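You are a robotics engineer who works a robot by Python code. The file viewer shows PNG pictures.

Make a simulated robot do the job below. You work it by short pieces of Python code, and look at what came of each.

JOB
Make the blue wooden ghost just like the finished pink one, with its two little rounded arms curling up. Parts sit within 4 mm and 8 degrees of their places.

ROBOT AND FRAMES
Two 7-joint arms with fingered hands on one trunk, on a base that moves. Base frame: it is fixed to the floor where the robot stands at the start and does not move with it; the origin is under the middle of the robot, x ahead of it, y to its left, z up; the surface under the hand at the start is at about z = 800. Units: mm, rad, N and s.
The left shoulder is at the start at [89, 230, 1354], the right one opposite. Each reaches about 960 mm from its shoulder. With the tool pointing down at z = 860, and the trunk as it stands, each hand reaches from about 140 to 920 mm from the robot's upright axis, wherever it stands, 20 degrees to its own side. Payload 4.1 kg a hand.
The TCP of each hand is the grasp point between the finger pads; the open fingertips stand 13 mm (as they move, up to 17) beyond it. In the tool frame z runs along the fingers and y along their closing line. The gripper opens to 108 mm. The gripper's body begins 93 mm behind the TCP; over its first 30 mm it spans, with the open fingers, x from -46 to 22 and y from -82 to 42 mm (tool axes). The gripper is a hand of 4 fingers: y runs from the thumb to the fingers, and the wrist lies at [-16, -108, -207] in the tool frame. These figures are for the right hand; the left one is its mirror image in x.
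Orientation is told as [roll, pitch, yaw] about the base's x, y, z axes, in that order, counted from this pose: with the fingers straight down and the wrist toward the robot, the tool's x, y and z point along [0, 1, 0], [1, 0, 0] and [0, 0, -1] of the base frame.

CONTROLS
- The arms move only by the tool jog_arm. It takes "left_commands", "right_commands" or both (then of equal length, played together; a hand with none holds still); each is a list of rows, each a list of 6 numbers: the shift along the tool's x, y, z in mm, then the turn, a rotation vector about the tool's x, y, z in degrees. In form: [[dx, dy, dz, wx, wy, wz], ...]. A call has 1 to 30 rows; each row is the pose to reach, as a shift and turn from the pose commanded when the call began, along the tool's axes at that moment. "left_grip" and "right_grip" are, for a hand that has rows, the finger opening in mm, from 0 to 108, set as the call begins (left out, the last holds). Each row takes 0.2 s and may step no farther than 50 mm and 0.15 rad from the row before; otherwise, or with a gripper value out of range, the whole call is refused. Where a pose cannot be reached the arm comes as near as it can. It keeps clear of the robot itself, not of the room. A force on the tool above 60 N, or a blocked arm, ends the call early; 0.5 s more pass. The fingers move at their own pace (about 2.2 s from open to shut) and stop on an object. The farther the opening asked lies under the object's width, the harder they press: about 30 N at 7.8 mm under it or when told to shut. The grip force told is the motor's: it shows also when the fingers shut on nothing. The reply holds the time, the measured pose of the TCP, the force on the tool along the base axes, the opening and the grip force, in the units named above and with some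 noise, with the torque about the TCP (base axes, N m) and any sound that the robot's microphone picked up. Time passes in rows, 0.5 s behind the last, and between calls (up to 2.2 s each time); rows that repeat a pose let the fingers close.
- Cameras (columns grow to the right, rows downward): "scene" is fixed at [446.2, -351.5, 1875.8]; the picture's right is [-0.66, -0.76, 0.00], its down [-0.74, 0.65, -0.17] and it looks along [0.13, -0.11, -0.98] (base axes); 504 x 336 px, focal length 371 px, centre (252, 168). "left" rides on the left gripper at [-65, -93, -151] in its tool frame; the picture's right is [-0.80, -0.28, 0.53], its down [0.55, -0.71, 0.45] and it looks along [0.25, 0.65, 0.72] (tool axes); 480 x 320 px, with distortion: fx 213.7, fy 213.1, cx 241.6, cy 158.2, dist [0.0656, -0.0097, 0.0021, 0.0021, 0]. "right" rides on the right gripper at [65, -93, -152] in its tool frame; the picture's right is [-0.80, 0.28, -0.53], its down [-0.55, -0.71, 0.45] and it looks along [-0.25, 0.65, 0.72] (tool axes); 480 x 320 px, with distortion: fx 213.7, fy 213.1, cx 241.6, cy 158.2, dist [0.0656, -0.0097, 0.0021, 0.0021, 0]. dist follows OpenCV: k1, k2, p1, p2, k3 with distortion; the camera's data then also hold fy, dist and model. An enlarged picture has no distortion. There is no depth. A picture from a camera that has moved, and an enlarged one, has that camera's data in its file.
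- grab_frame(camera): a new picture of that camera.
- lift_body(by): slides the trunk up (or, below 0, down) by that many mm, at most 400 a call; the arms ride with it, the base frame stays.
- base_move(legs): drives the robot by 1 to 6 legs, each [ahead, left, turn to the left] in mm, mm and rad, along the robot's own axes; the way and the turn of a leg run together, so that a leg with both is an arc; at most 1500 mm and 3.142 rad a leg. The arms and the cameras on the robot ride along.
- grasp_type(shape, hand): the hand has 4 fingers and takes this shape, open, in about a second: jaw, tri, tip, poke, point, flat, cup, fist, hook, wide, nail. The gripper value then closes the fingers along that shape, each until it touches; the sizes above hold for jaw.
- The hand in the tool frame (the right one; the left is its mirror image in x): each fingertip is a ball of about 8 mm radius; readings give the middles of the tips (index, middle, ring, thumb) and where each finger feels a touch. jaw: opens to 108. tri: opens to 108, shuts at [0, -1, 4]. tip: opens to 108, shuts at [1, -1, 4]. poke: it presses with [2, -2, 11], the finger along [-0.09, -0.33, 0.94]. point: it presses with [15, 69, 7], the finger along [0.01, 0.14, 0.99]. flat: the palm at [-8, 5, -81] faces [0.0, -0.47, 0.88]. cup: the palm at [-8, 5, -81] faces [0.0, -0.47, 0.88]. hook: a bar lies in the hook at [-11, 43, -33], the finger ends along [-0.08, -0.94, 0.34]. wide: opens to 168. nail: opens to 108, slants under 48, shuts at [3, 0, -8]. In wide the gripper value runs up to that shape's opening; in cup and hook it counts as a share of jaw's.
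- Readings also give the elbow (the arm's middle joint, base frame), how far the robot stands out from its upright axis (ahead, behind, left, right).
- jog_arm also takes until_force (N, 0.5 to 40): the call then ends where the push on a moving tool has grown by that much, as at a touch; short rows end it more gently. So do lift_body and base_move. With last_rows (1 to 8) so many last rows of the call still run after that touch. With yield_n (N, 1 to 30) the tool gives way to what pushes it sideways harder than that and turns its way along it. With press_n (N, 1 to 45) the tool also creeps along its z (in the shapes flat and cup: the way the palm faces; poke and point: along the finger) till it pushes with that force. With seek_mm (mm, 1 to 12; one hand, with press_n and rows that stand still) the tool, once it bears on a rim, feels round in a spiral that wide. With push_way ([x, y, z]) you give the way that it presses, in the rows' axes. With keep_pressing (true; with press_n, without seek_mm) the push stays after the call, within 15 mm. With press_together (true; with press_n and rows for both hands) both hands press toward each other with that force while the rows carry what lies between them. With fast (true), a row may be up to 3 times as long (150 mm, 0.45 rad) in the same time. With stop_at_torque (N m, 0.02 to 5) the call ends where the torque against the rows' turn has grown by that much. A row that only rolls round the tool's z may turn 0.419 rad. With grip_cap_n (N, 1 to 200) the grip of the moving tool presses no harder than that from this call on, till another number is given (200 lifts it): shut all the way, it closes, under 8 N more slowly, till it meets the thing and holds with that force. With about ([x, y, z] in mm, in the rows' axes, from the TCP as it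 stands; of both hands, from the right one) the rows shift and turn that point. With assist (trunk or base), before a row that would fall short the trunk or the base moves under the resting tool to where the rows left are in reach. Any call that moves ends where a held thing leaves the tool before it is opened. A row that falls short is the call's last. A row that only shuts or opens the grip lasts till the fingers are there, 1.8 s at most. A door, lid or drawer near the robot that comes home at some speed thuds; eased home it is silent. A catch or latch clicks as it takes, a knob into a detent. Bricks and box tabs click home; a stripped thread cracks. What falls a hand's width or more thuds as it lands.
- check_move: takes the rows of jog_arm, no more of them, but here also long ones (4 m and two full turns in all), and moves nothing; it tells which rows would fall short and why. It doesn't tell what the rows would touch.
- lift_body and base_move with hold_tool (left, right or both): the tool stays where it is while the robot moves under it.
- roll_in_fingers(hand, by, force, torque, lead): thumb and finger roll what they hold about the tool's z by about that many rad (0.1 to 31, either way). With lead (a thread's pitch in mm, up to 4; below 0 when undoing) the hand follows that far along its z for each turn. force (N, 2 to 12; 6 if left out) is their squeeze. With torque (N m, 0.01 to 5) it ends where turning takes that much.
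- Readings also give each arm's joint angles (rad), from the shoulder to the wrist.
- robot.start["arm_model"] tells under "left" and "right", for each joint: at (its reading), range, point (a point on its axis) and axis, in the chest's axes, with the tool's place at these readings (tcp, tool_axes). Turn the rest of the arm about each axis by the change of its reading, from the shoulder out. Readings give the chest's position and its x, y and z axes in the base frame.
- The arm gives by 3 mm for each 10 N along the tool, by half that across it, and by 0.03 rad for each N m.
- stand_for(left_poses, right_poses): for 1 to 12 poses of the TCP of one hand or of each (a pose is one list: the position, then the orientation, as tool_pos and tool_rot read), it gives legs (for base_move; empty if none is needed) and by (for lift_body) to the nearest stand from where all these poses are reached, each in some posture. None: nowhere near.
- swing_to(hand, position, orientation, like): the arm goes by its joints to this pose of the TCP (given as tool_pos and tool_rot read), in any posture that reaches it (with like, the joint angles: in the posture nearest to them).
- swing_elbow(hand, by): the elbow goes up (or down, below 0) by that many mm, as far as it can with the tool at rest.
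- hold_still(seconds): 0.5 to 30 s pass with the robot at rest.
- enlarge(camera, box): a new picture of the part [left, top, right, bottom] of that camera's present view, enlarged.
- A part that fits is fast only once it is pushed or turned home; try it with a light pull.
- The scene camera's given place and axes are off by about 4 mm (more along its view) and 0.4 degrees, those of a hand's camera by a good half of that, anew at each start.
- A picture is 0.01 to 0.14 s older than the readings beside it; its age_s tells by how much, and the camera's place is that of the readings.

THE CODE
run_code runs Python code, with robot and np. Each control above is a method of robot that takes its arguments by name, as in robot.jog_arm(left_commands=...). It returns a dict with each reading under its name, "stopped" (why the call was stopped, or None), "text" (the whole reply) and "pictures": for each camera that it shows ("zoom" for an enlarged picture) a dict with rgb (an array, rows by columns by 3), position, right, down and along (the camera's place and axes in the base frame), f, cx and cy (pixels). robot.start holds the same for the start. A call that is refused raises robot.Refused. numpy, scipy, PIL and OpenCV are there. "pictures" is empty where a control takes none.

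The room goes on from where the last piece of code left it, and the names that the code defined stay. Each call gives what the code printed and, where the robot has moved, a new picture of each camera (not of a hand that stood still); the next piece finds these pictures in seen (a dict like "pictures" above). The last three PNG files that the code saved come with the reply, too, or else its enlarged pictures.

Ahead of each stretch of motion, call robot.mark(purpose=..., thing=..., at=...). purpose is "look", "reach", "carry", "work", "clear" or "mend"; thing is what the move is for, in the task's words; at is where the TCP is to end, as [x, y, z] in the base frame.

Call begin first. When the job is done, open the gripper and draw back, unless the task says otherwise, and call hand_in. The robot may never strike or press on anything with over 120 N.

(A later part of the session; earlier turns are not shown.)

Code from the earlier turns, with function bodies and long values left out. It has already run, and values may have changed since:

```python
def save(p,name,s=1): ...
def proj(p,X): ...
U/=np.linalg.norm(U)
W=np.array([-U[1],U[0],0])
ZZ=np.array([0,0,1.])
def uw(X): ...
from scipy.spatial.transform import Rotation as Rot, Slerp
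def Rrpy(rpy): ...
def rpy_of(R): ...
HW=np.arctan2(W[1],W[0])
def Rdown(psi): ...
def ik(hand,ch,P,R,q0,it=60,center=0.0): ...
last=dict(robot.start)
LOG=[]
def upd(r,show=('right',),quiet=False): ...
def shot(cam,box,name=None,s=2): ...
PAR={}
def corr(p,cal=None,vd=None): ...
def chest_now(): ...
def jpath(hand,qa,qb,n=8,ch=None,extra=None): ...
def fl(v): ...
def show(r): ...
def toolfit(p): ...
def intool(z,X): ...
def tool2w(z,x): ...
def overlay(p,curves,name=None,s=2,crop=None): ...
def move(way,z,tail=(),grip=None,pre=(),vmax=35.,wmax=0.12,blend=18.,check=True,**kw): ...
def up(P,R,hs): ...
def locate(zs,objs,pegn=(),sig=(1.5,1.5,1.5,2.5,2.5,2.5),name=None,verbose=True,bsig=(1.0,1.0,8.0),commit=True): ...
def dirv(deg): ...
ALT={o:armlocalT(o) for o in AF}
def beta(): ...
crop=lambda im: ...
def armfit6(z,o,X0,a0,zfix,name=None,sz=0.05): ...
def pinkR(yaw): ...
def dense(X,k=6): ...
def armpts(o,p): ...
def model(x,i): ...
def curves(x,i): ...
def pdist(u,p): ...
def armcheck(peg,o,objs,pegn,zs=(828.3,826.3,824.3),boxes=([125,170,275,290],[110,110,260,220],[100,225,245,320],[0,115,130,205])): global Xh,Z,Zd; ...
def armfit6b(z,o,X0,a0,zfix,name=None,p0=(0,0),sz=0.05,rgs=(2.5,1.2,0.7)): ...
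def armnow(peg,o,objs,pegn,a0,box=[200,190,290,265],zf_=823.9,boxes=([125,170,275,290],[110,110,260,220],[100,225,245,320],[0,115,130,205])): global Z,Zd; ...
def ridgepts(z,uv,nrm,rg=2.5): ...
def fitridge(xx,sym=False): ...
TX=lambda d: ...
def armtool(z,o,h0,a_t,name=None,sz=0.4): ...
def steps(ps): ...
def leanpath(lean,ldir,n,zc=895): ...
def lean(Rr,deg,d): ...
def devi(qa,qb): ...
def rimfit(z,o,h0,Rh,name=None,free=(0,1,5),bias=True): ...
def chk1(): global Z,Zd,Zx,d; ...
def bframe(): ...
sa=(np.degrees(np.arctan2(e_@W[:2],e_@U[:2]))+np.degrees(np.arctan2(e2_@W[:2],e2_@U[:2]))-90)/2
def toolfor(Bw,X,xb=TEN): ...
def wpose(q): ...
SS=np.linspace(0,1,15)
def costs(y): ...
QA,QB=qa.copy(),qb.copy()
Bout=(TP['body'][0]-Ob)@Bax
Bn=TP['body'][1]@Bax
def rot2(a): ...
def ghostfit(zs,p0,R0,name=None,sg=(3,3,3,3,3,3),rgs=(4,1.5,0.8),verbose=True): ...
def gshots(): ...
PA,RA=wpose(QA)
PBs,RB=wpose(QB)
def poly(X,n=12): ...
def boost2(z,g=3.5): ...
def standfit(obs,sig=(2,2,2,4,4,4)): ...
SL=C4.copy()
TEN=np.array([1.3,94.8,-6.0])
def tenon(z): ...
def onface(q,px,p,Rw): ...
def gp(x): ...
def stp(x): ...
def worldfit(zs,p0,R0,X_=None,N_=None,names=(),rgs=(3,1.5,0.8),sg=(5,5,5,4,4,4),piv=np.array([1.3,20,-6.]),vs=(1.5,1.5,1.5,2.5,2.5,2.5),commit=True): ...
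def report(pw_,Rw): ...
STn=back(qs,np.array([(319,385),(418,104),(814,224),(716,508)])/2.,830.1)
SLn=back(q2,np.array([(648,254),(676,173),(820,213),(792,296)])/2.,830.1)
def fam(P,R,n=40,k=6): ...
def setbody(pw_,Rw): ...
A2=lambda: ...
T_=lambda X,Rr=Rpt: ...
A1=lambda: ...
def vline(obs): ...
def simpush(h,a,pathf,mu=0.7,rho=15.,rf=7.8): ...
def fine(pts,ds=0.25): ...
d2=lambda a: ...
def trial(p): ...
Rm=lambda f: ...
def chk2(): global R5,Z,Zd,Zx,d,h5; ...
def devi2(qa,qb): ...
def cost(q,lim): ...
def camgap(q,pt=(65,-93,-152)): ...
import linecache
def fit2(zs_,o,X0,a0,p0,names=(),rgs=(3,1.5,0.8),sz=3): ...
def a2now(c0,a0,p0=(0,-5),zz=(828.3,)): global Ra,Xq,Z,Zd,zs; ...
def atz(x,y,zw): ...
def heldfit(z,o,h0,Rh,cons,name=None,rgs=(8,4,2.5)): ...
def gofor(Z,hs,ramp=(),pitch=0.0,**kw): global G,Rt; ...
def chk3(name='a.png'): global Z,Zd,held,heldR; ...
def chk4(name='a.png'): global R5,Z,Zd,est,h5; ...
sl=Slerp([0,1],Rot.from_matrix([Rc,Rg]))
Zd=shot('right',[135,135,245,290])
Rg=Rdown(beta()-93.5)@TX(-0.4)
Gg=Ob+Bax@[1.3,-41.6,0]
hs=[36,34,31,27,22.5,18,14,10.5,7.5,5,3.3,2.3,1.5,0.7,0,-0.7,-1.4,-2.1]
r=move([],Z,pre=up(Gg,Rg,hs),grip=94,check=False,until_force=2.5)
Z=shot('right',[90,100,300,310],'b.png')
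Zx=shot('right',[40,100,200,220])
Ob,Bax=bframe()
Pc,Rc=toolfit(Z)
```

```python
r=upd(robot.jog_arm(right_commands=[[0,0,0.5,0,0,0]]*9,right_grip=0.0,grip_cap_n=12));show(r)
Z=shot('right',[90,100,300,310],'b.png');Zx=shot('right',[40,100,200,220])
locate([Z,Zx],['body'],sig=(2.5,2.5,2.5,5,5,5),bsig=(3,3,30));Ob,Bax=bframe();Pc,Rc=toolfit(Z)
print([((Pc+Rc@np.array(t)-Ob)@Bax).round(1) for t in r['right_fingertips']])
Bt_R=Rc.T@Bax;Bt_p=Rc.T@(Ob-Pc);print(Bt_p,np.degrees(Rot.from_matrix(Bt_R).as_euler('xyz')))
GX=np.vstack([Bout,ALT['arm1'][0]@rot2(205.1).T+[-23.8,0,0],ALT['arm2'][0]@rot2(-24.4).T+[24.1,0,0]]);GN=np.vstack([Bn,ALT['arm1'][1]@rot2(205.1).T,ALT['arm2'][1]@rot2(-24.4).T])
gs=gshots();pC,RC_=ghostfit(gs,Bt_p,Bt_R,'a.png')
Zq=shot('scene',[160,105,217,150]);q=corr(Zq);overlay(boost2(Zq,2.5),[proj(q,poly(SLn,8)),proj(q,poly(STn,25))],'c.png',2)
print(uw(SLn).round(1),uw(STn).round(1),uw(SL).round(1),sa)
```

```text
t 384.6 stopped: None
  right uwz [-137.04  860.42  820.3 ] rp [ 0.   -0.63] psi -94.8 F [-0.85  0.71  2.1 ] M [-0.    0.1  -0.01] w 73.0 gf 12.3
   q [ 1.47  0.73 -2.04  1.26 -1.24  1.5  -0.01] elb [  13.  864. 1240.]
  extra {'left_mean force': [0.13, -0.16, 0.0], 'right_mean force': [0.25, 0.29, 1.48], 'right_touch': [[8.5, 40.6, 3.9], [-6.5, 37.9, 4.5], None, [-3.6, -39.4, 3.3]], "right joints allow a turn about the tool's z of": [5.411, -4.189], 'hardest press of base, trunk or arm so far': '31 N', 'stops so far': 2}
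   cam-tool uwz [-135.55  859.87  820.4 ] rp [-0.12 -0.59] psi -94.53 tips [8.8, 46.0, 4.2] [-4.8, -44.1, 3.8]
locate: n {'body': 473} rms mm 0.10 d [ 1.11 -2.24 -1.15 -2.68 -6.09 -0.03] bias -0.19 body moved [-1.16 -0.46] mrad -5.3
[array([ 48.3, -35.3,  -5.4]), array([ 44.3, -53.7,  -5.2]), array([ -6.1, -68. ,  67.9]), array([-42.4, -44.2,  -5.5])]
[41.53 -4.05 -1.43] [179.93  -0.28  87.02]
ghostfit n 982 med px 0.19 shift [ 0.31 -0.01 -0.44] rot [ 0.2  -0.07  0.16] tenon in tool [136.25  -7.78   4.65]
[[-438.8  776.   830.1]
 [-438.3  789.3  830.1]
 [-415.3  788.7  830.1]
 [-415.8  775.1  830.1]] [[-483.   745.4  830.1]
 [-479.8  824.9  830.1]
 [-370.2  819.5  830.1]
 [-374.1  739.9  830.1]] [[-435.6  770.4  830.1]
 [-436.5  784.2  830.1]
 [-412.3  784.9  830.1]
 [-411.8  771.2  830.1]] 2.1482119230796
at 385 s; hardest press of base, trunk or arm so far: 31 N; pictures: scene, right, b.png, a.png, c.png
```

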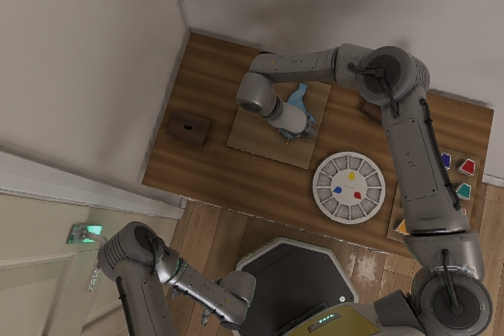

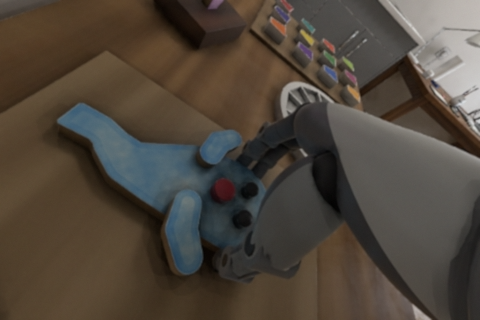

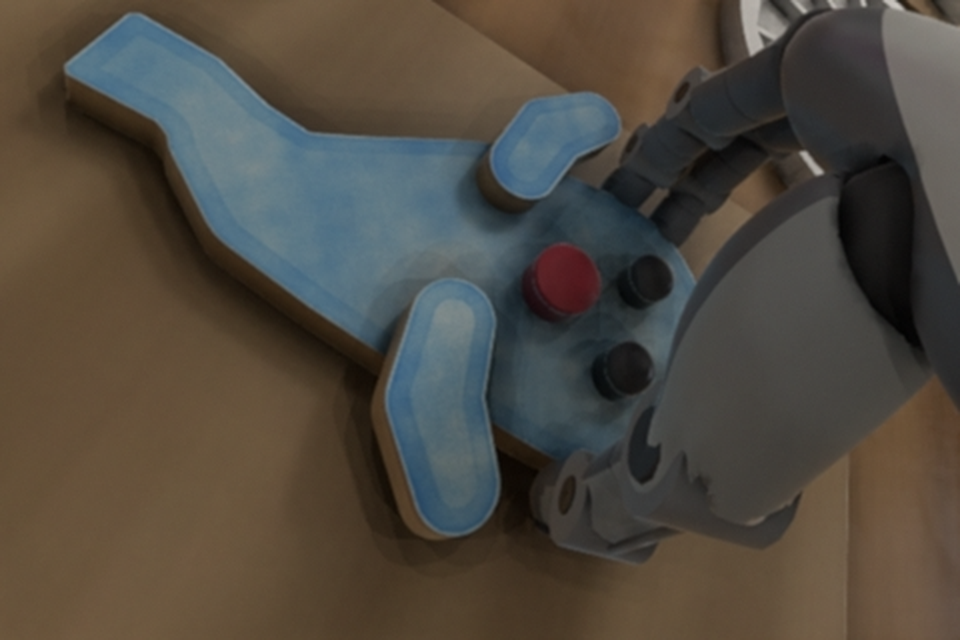

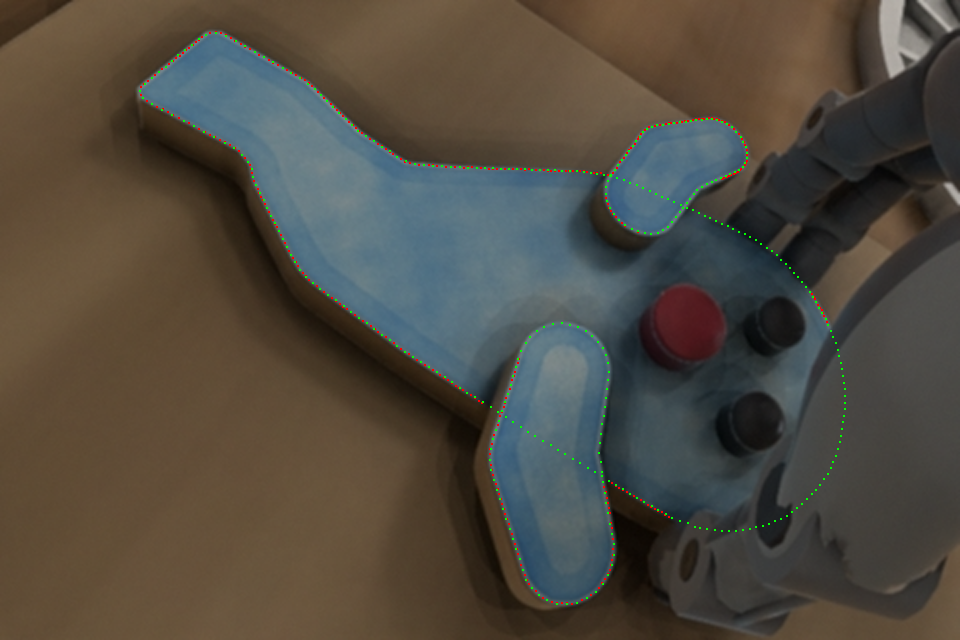

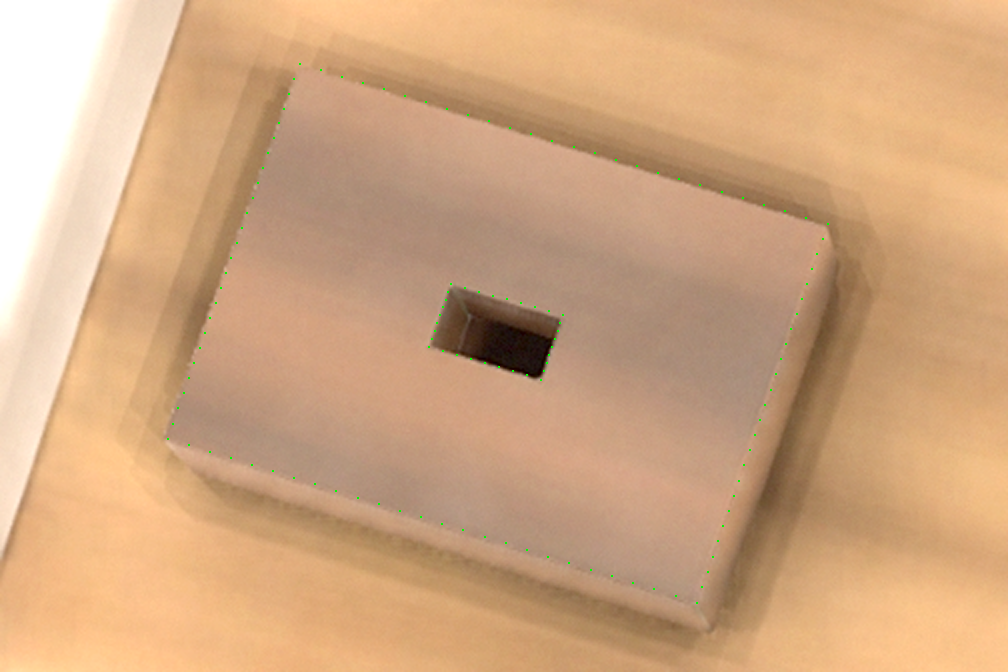

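```python
SL,ST=SLn.copy(),STn.copy();Sc=SL.mean(0);sa=-2.7;Bfin=np.array([dirv(sa+180),-ZZ,dirv(sa+270)]).T;print(uw(Sc),TEN)
Bt_p,Bt_R=pC,RC_
ex=[Bt_R@v+Bt_p for v in (TEN,[1.3,-97,-6.6],[65,-14,5],[-64,-14,5])];EX=np.array(ex+[[0,70,0],[0,-65,0],[-51,78,-90],[25,78,-90],[65,-93,-152],[-16,-108,-207]])
PA,RA=wpose(QA);PBs,RB=wpose(QB) if False else (PBs,RB)
PA=np.array(LOG[98]['right_tool_pos']);RA=Rrpy(LOG[98]['right_tool_rot']);print(uw(PA),uw(PBs),np.degrees(rpy_of(RB)-[0,0,HW]))
Z=gs[0];Pc,Rc=toolfit(Z)
robot.mark(purpose='carry',thing='blue ghost body to the stand',at=fl(toolfor(Bfin,Sc-[0,0,20],TEN)[0]))
r=move([(Pc+[0,0,42],Rc),(PA,RA)],Z,pre=up(Pc,Rc,[3,10]),vmax=26.,wmax=0.11,blend=16.)
ch=chest_now();qa=np.array(last['right_joint angles']);qb,e,_=ik('right',ch,PBs,RB,QB,50);print(qb.round(2))
XX=np.array([uw(EX@wpose(qa+(qb-qa)*s)[1].T+wpose(qa+(qb-qa)*s)[0]) for s in SS]);print(devi(qa,qb),devi2(qa,qb),'min u',XX[...,0].min(),'min z',XX[...,2].min())
gs=gshots();pC,RC_=ghostfit(gs,Bt_p,Bt_R,'a.png')
jpath('right',qa,qb,6,ch,extra=ex)
```

```text
[-427.05  782.28  830.1 ] [ 1.3 94.8 -6. ]
[-133.95  853.8   933.6 ] [-380.93  769.99 1006.62] [-93.    -1.47 109.59]
t 387.3 stopped: None
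  right uwz [-134.96  854.98  932.2 ] rp [-10.14  33.58] psi -100.9 F [ 0.1  -0.92 -0.6 ] M [-0.01 -0.   -0.02] w 72.5 gf 12.1
   q [ 1.51  1.25 -1.84  1.76 -1.27  1.11 -0.02] elb [ 190.  888. 1313.]
  extra {'right_touch': [[9.9, 39.8, 4.9], [-6.2, 37.0, 5.0], None, [-3.7, -38.8, 3.3]], "right joints allow a turn about the tool's z of": [5.061, -1.92], 'hardest press of base, trunk or arm so far': '31 N', 'stops so far': 2}
   cam-tool uwz [-135.6   854.42  932.24] rp [-10.13  33.6 ] psi -100.78 tips [10.2, 45.9, 4.7] [-4.8, -44.1, 3.8]
[ 0.73  0.5  -1.25  1.8  -0.82 -1.18  0.07]
(np.float64(93.0), np.float64(922.0)) 188.0 min u -474.4659803769588 min z 867.0648251135725
ghostfit n 1052 med px 0.19 shift [ 0.24  0.44 -0.23] rot [-3.04 -0.05  0.26] tenon in tool [136.44  -8.2   12.12]
0.00 tcp [-133.  851.  934.] elb [ 190.  888. 1315.] wr [-106.  866. 1166.] cam [-117.  940. 1100.] z [-0.57 -0.07 -0.82] [-129.  986.  915.] [-139.  795.  935.] [-76. 872. 900.] [-182.  885.  972.]
0.17 tcp [-245.  780.  922.] elb [ 154.  894. 1268.] wr [-138.  825. 1126.] cam [-170.  890. 1058.] z [-0.82 -0.14 -0.56] [-246.  911.  883.] [-250.  726.  935.] [-203.  793.  868.] [-277.  823.  970.]
0.33 tcp [-335.  718.  944.] elb [ 125.  891. 1214.] wr [-163.  781. 1089.] cam [-210.  837. 1023.] z [-0.97 -0.11 -0.23] [-339.  839.  880.] [-341.  669.  968.] [-313.  715.  878.] [-346.  773.  989.]
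0.50 tcp [-398.  686.  984.] elb [ 103.  879. 1155.] wr [-181.  735. 1059.] cam [-237.  787.  995.] z [-1.    0.07  0.07] [-401.  790.  895.] [-404.  645. 1020.] [-398.  666.  917.] [-385.  749. 1015.]
0.67 tcp [-428.  692. 1020.] elb [  87.  856. 1095.] wr [-194.  689. 1035.] cam [-251.  741.  972.] z [-0.9   0.37  0.24] [-430.  772.  909.] [-434.  663. 1067.] [-451.  659.  964.] [-393.  754. 1030.]
0.83 tcp [-423.  728. 1032.] elb [  79.  823. 1037.] wr [-203.  647. 1019.] cam [-253.  700.  951.] z [-0.67  0.71  0.23] [-423.  776.  904.] [-427.  714. 1085.] [-465.  693.  990.] [-369.  774. 1019.]
1.00 tcp [-381.  770. 1007.] elb [ 76. 781. 983.] wr [-209.  611. 1009.] cam [-245.  661.  931.] z [-0.33  0.94  0.05] [-381.  782.  871.] [-383.  772. 1062.] [-438.  745.  977.] [-317.  787.  981.]
at 387 s; hardest press of base, trunk or arm so far: 31 N; pictures: scene, right, a.png
```

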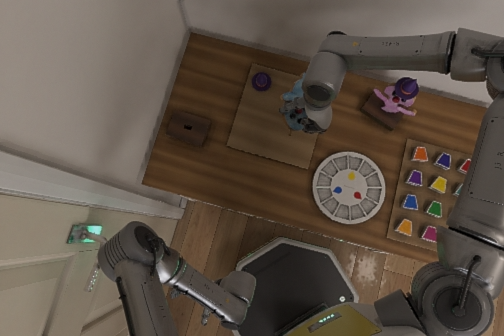

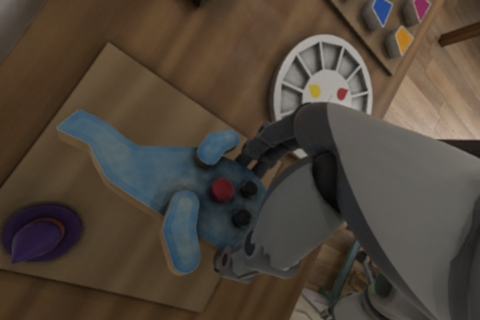

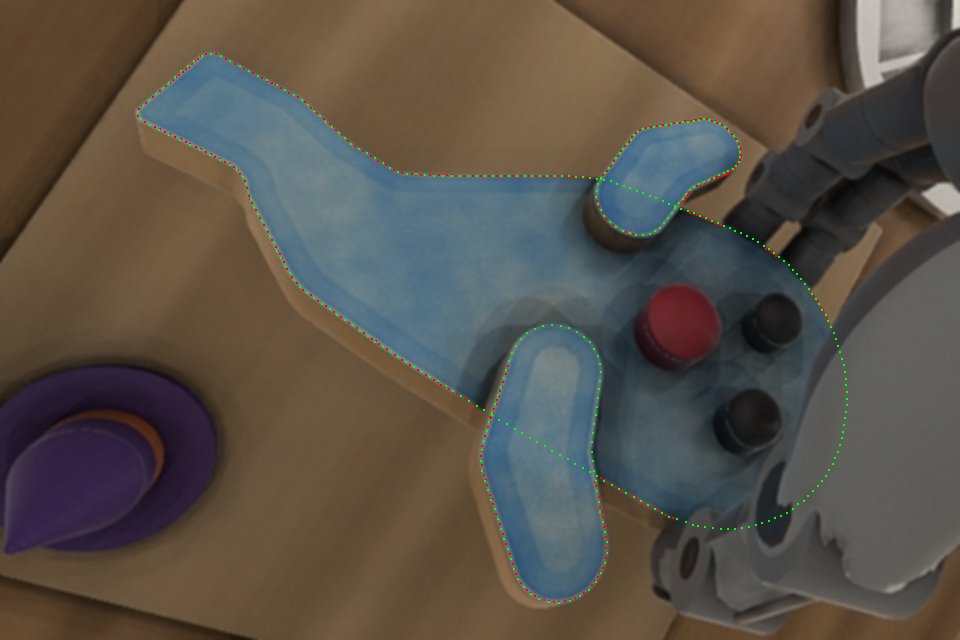

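```python
ZhA=shot('right',[0,185,110,285]);ZhA0=gs[0];ZhS=shot('scene',[245,66,281,96])
q99=np.array(LOG[99]['right_joint angles'])
XX=np.array([uw(EX@wpose(qa+(q99-qa)*s)[1].T+wpose(qa+(q99-qa)*s)[0]) for s in SS]);print(devi(qa,q99),devi2(qa,q99),'min u',XX[...,0].min(),'min z',XX[...,2].min(),'hat',np.linalg.norm(XX[:,0]-[-255,978,869],axis=1).min())
try:
    r=upd(robot.swing_to(hand='right',position=fl(PBs),orientation=fl(rpy_of(RB)),like=fl(qb)));show(r)
    gs=gshots();pC,RC_=ghostfit(gs,pC,RC_,'a.png')
    Zs=shot('right',[0,0,150,140]);Zt=shot('right',[20,25,95,80])
    overlay(boost2(Zs),[proj(corr(Zs),poly(SL,5)),proj(corr(Zs),poly(ST,25))],'b.png',2);overlay(boost2(Zt),[proj(corr(Zt),poly(SL,8))],'c.png',2)
except robot.Refused as e: print(e)
```

```text
(np.float64(54.0), np.float64(928.0)) 157.0 min u -468.721731715577 min z 873.1822772629404 hat 61.9687367942996
t 391.9 stopped: None
  right uwz [-381.44  769.54 1006.8 ] rp [-93.11  -1.43] psi 109.6 F [ 0.3  -0.45 -0.7 ] M [-0.   -0.02 -0.01] w 71.0 gf 12.0
   q [ 1.14  0.59 -1.75  1.85 -0.61 -1.49  0.45] elb [  14.  833. 1110.]
  extra {'right_touch': [[9.3, 41.2, 3.7], [-7.0, 37.9, 4.6], None, [-3.2, -37.4, 2.8]], 'hardest press of base, trunk or arm so far': '31 N', 'stops so far': 2}
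   cam-tool uwz [-380.68  770.24 1006.64] rp [-93.2   -1.23] psi 109.48 tips [10.2, 45.9, 4.7] [-5.1, -43.0, 1.3]
ghostfit n 814 med px 0.18 shift [ 0.17  0.66 -0.3 ] rot [ 1.35  0.83 -0.45] tenon in tool [137.3   -6.99   9.25]
at 392 s; hardest press of base, trunk or arm so far: 31 N; pictures: scene, right, a.png, b.png, c.png
```

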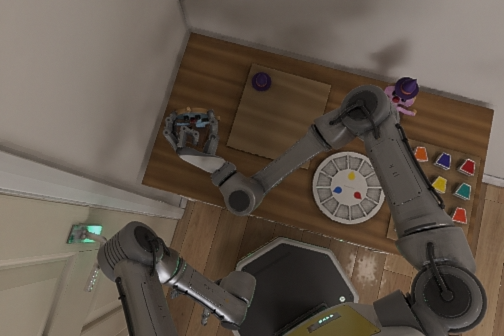

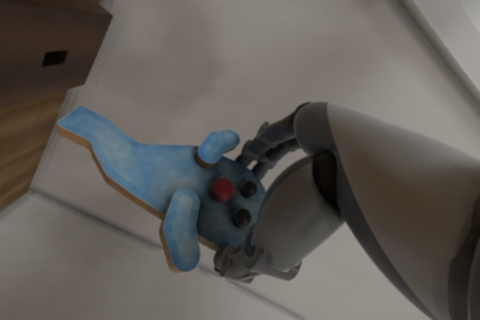

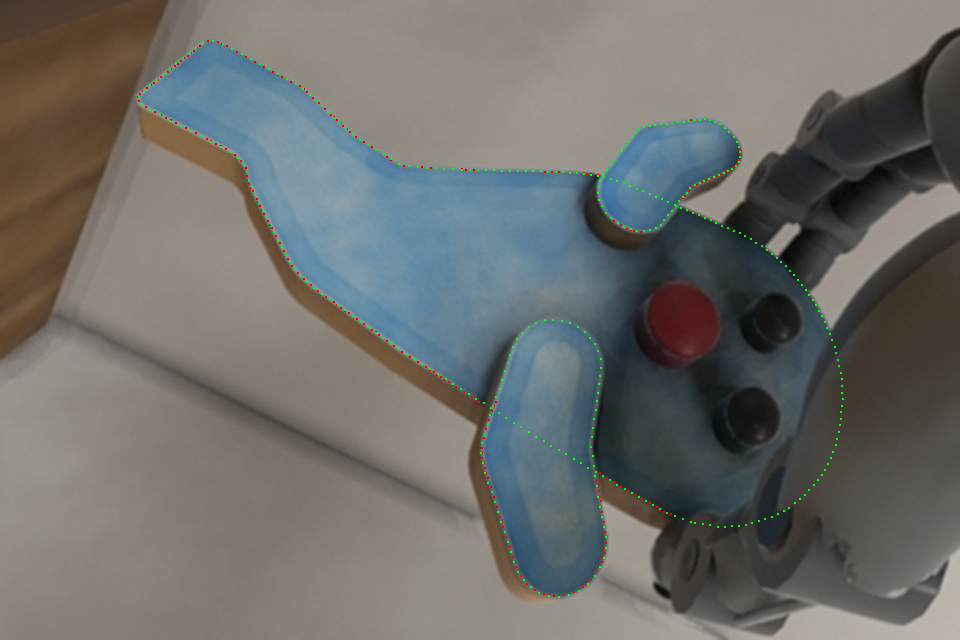

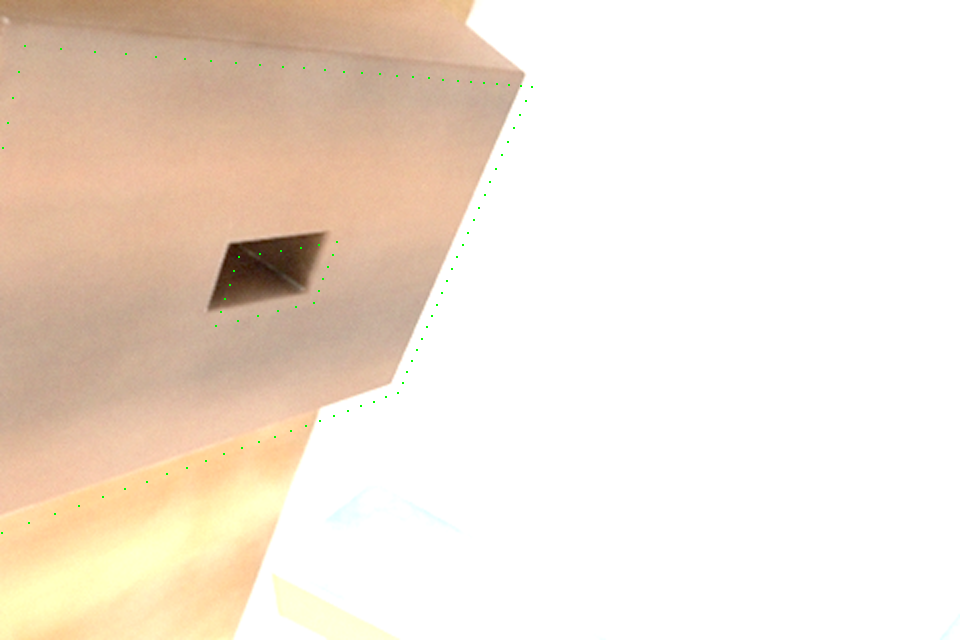

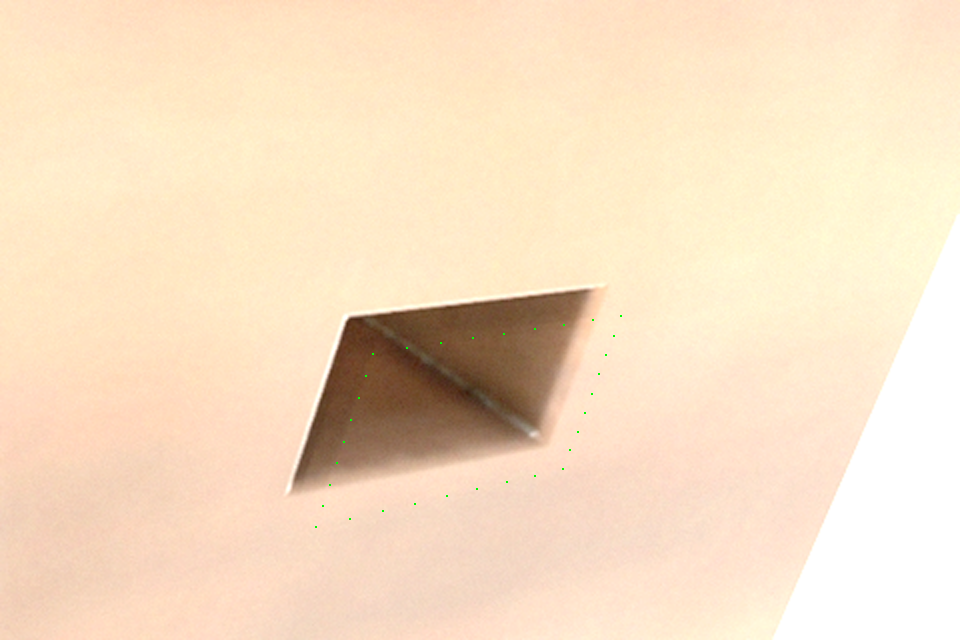

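```python
print((proj(corr(Zt),SL)*2).round(),(proj(corr(Zs),ST)*2).round())
standfit([(Zt,(606,285),SL[0]),(Zt,(545,443),SL[1]),(Zt,(288,494),SL[2]),(Zt,(346,316),SL[3]),(Zs,(525,74),ST[0]),(Zs,(391,383),ST[1]),(Zs,(5,20),ST[3]),(Zs,(0,514),(ST[1],ST[2]))])
Bt_p,Bt_R=pC,RC_
Pf,Rf=toolfor(Bfin,Sc,TEN);Z=Zs;Pc,Rc=toolfit(Z);print(uw(Pc),uw(Pf),np.degrees(rpy_of(Rf)-[0,0,HW]))
EXw=np.array([[25,78,-60],[25,70,0],[-51,78,-90],[25,78,-90]]);print(uw(Pf+EXw@Rf.T).round())
r=move([(Pf+[0,0,24],Rf),(Pf+[0,0,13],Rf)],Z,tail=up(Pf,Rf,[10,8.5,8]),vmax=14.,wmax=0.07,blend=8.)
gs=gshots();pC,RC_=ghostfit(gs,pC,RC_)
Zs=shot('right',[0,20,180,200]);Zt=shot('right',[35,85,125,150])
overlay(boost2(Zs,2),[proj(corr(Zs),poly(SL,5)),proj(corr(Zs),poly(ST,25))],'a.png',2);overlay(boost2(Zt,2),[proj(corr(Zt),poly(SL,8))],'b.png',2)
Zq=shot('scene',[178,118,202,136]);save(boost2(Zq,2),'c.png',2)
```

```text
[[621. 316.]
 [563. 469.]
 [316. 527.]
 [373. 354.]] [[532.  87.]
 [398. 393.]
 [-88. 564.]
 [ 25.  46.]]
view d [ 0.18  1.41  2.27  2.73 -0.27 -2.78] res [-2.8 -0.5 -1.  -2.   1.  -0.3  0.6  0.8  2.2  0.7  1.2  1.6  0.3  0.2 -1.4]
[-382.2   771.73 1008.04] [-427.14  776.78  967.78] [-88.44  -2.95  88.2 ]
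[[-508.  719.  948.]
 [-498.  778.  946.]
 [-505.  691. 1025.]
 [-509.  689.  949.]]
t 394.8 stopped: None
  right uwz [-427.88  774.94  974.3 ] rp [-88.24  -3.21] psi 88.0 F [-0.55  0.26 -0.5 ] M [-0.    0.01  0.  ] w 71.1 gf 12.0
   q [ 1.1   0.29 -1.61  1.49 -0.41 -1.7   0.44] elb [ -61.  764. 1065.]
  extra {'right_touch': [[10.0, 41.1, 3.5], [-6.2, 38.2, 4.8], None, [-3.3, -39.3, 2.7]], "right joints allow a turn about the tool's z of": [1.571, -2.443], 'hardest press of base, trunk or arm so far': '31 N', 'stops so far': 2}
   cam-tool uwz [-428.46  774.4   974.28] rp [-88.3   -3.13] psi 88.04 tips [9.7, 45.4, 4.2] [-5.3, -43.4, 2.5]
ghostfit n 925 med px 0.18 shift [-0.17  0.26  0.07] rot [-0.19 -0.26  0.37] tenon in tool [137.49  -8.05   9.61]
at 395 s; hardest press of base, trunk or arm so far: 31 N; pictures: scene, right, a.png, b.png, c.png
```

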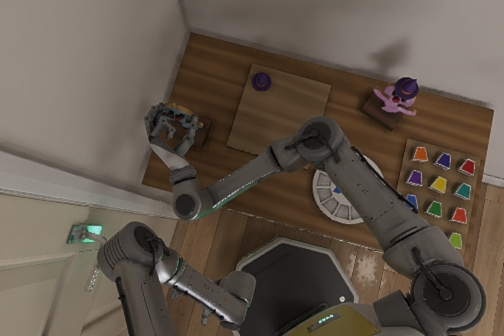

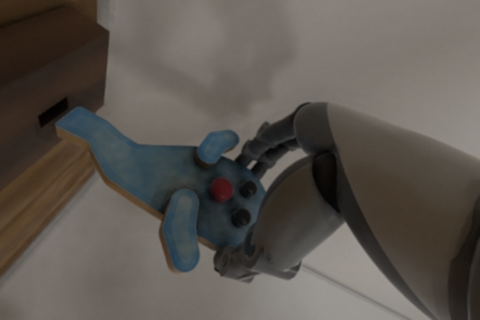

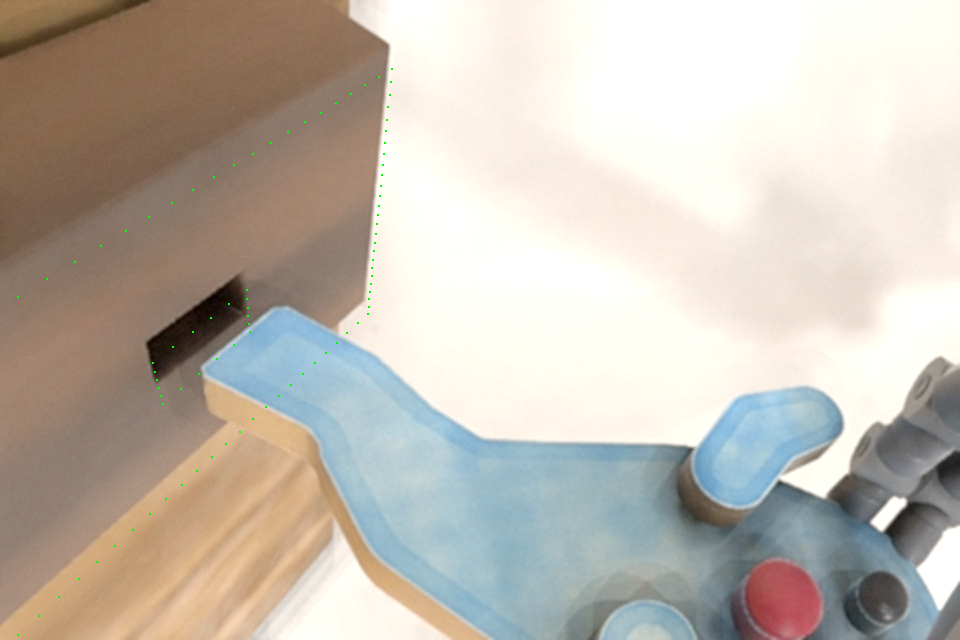

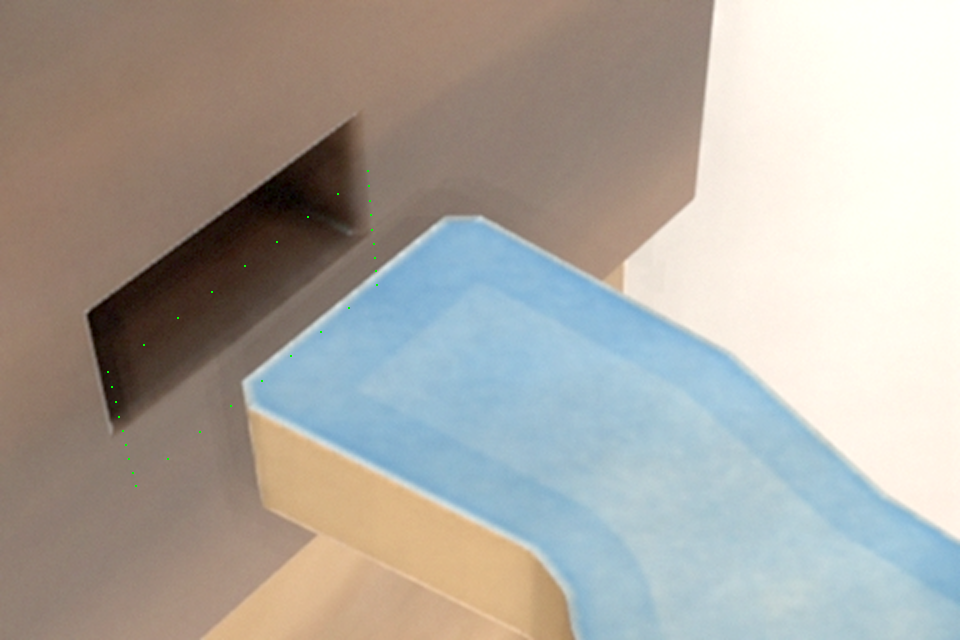

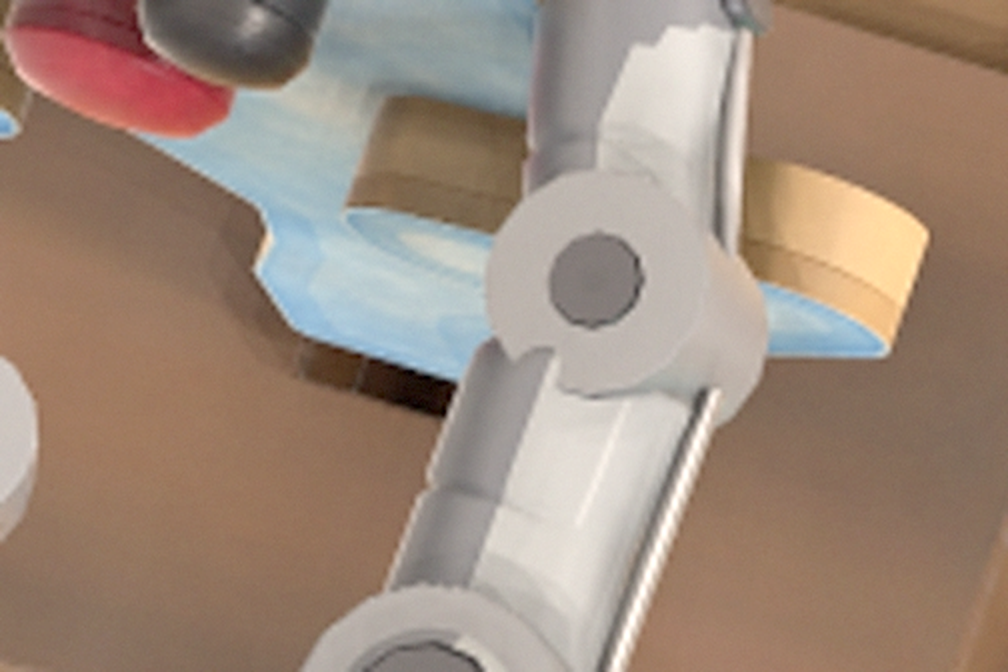

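```python
print((proj(corr(Zt),SL)*2).round(),(proj(corr(Zs),ST)*2).round())
standfit([(Zt,(360,112),SL[0]),(Zt,(368,236),SL[1]),(Zt,(112,433),SL[2]),(Zt,(87,314),SL[3]),(Zs,(389,45),ST[0]),(Zs,(364,301),ST[1]),(Zs,(0,622),(ST[1],ST[2])),(Zs,(0,262),(ST[0],ST[3]))])
pC,RC_=ghostfit(gs+[Zt],pC,RC_)
X,Bw=tenon(Zt)
q=corr(Zq);Pc,Rc=toolfit(Zt);m=Bout[:,1]>55
overlay(boost2(Zq,2),[proj(q,poly(SL,12)),(proj(q,(Bout[m]@RC_.T+pC)@Rc.T+Pc),(255,0,0))],'a.png',2)
q=corr(Zt);overlay(boost2(Zt,2),[proj(q,poly(SL,12))]+[(proj(q,((Bout[m]+[0,0,-t])@RC_.T+pC)@Rc.T+Pc),c) for t,c in ((0,(255,0,0)),(12,(0,0,255)))],'b.png',2)
```

```text
[[368. 171.]
 [377. 285.]
 [136. 486.]
 [108. 372.]] [[ 392.   69.]
 [ 368.  314.]
 [  -4.  655.]
 [-196.  427.]]
view d [-1.12  4.31  3.21  6.5  -0.2  -0.54] res [-2.6  0.1 -2.1 -1.3  0.4 -0.8 -1.  -1.7  1.5  0.4  1.8 -0.1 -1.5 -1.9]
ghostfit n 1020 med px 0.19 shift [-0.05 -0.01  0.1 ] rot [-0.04  0.05 -0.03] tenon in tool [137.48  -8.03   9.62]
tenon - slot [0.27 1.96 7.74] pitch,yaw,roll err [-0.02 -0.36  0.37]
at 395 s; hardest press of base, trunk or arm so far: 31 N; pictures: a.png, b.png
```

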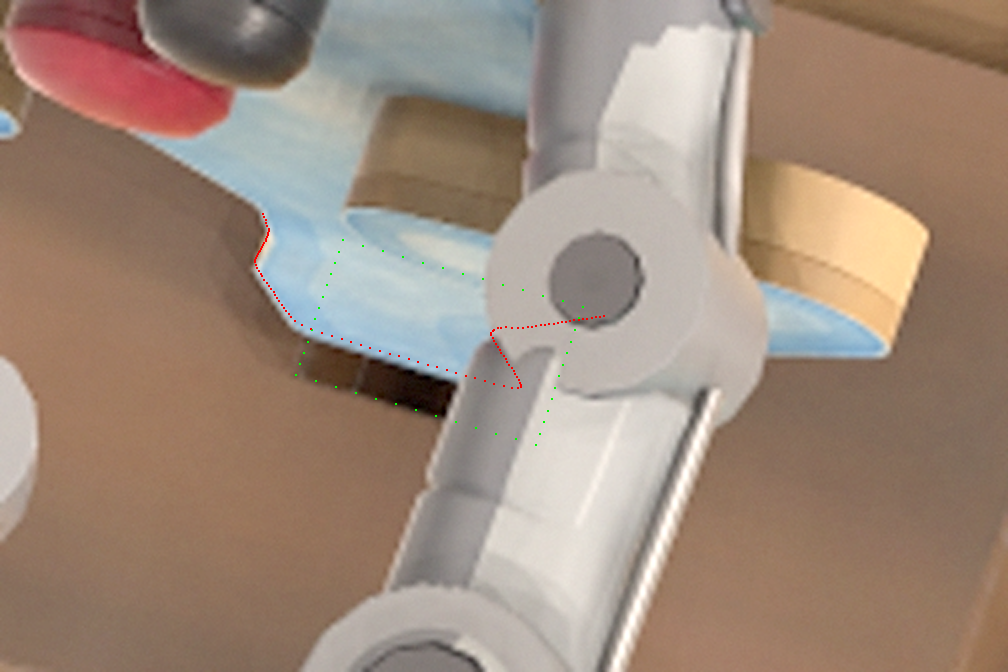

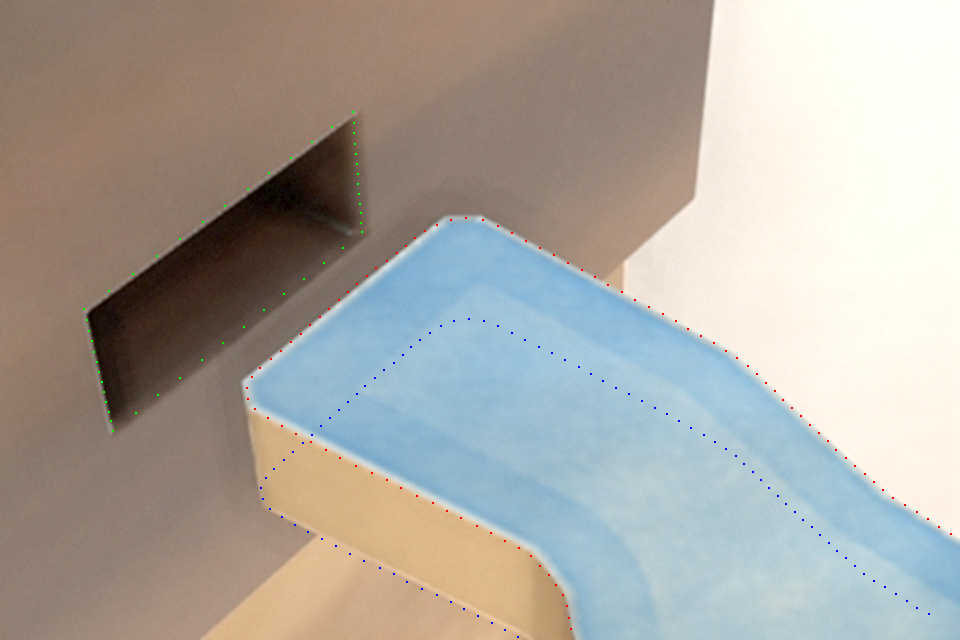

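```python
Bt_p,Bt_R=pC,RC_;Pf,Rf=toolfor(Bfin,Sc+0.25*W,TEN);Z=Zt;Pc,Rc=toolfit(Z)
sl=Slerp([0,1],Rot.from_matrix([Rc,Rf]));E=Pf+[0,0,4.5]
pre=[(Pc+(E-Pc)*f,sl(f).as_matrix()) for f in (0.35,0.75,1.0)]+up(Pf,Rf,[3.5,2.5,1.5,0.6,-0.3,-1.2,-2.2,-3.5,-6,-9,-12,-15,-17.5,-19,-20,-21,-22,-23])
r=move([],Z,pre=pre,check=False,until_force=2.5)
gs=gshots();pC,RC_=ghostfit(gs,pC,RC_)
Zs=shot('right',[0,20,180,200]);Zt=shot('right',[55,95,145,160])
overlay(boost2(Zs,2),[proj(corr(Zs),poly(SL,5)),proj(corr(Zs),poly(ST,25))],'a.png',2);overlay(boost2(Zt,2),[proj(corr(Zt),poly(SL,8))],'b.png',2)
tenon(Zt);
```

```text
t 399.4 stopped: stopped in row 21 (right hand): the force on the tool changed by as much as was asked; the commanded pose now lies on the row's line, as far along as the tool got
  right uwz [-425.26  771.68  947.1 ] rp [-88.06  -3.61] psi 88.0 F [0.2  0.11 0.5 ] M [ 0.04 -0.    0.02] w 71.3 gf 10.9
   q [ 1.06  0.26 -1.63  1.43 -0.45 -1.68  0.48] elb [ -61.  750. 1049.]
  extra {'right_touch': [[8.5, 41.2, 3.1], [-7.1, 38.5, 5.1], None, [-3.3, -37.7, 3.1]], "right joints allow a turn about the tool's z of": [1.396, -2.269], 'hardest press of base, trunk or arm so far': '31 N', 'stops so far': 2, 'stopped in row 21 (right hand)': "the force on the tool changed by as much as was asked; the commanded pose now lies on the row's line, as far along as the tool got"}
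   cam-tool uwz [-425.97  772.03  946.37] rp [-88.19  -3.57] psi 88.01 tips [9.7, 46.9, 4.9] [-5.3, -43.4, 2.5]
ghostfit n 802 med px 0.16 shift [ 0.25 -0.25 -0.66] rot [-0.43 -0.06 -0.16] tenon in tool [137.21  -7.4   11.3 ]
tenon - slot [  0.14  -3.25 -21.42] pitch,yaw,roll err [-0.41 -0.09 -0.45]
at 399 s; hardest press of base, trunk or arm so far: 31 N; pictures: scene, right, a.png, b.png
```

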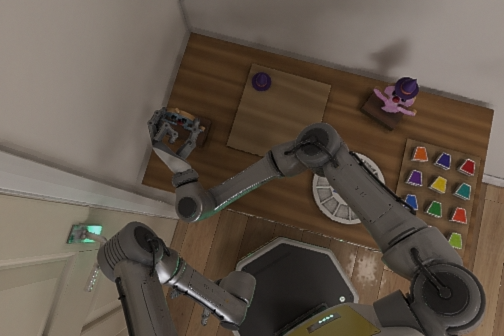

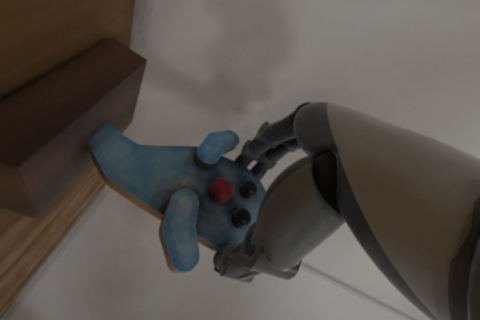

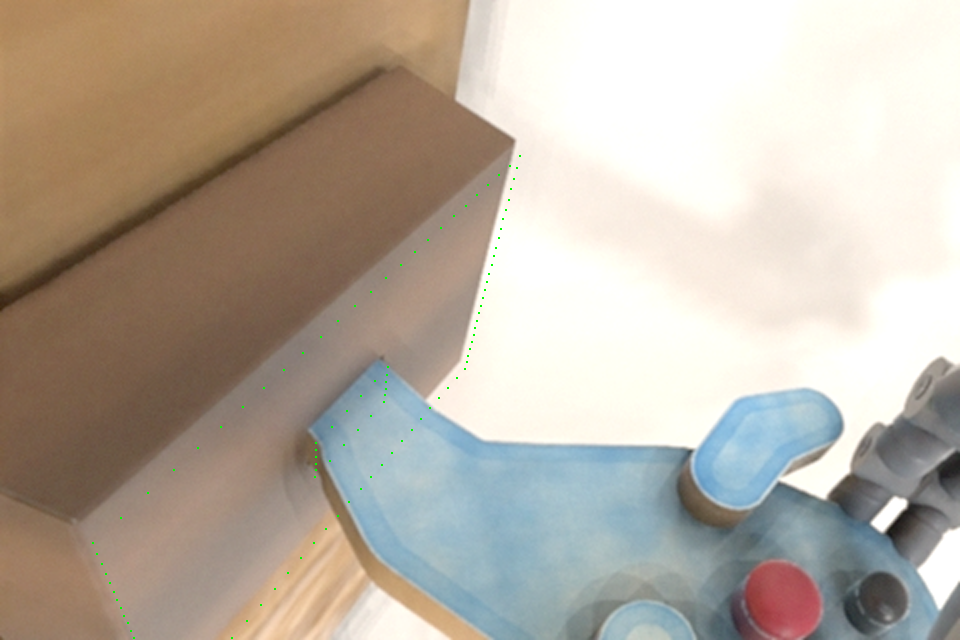

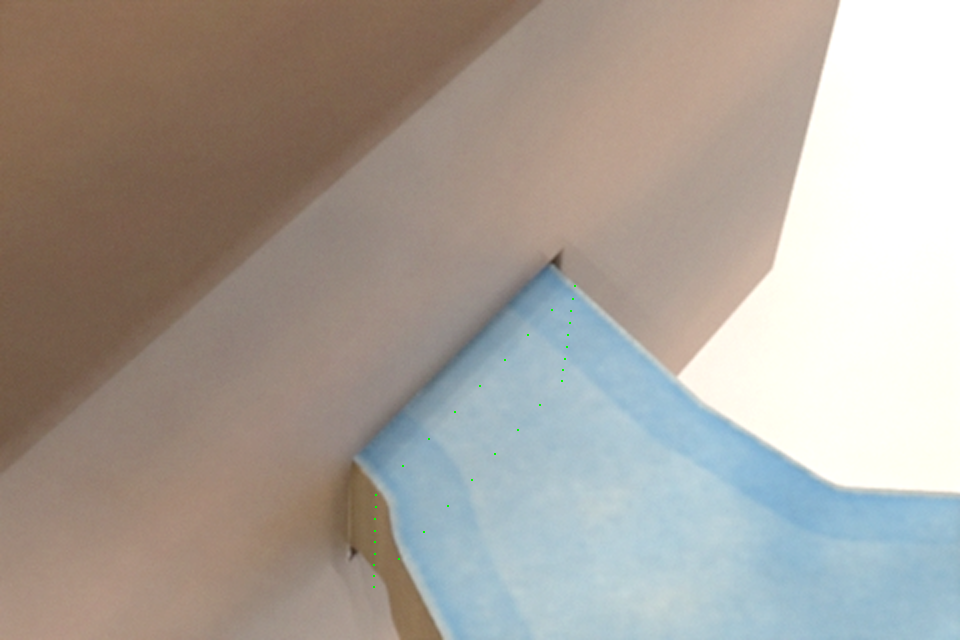

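```python
print((proj(corr(Zt),SL)*2).round(),(proj(corr(Zs),ST)*2).round())
standfit([(Zt,(563,249),SL[0]),(Zt,(351,560),SL[2]),(Zs,(515,141),ST[0]),(Zs,(461,360),ST[1]),(Zs,(76,522),ST[3]),(Zs,(222,636),(ST[1],ST[2])),(Zs,(126,636),(ST[2],ST[3]))])
X,Bw=tenon(Zt)
Pc,Rc=toolfit(Zt);pw_,Rw=Pc+Rc@pC,Rc@RC_;print('origin',uw(pw_),'peg top',uw(pw_+Rw@[1.3,-97,-6]))
save(boost2(ZhA,1.6),'a.png',2);save(boost2(ZhS,1.6),'b.png',2)
print({k:v for k,v in PAR.items() if 'hat' in k.lower() or k in ('peg',)})
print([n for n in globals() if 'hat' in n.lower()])
```

```text
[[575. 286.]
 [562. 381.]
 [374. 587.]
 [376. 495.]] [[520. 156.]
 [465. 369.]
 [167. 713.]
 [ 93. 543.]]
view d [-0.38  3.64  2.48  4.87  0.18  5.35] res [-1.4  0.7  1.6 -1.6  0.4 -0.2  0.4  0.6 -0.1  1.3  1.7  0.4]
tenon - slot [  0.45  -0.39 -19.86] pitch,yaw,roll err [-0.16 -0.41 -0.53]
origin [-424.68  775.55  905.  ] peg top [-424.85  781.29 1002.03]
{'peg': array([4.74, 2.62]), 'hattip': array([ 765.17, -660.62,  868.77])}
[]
at 399 s; hardest press of base, trunk or arm so far: 31 N; pictures: a.png, b.png
```

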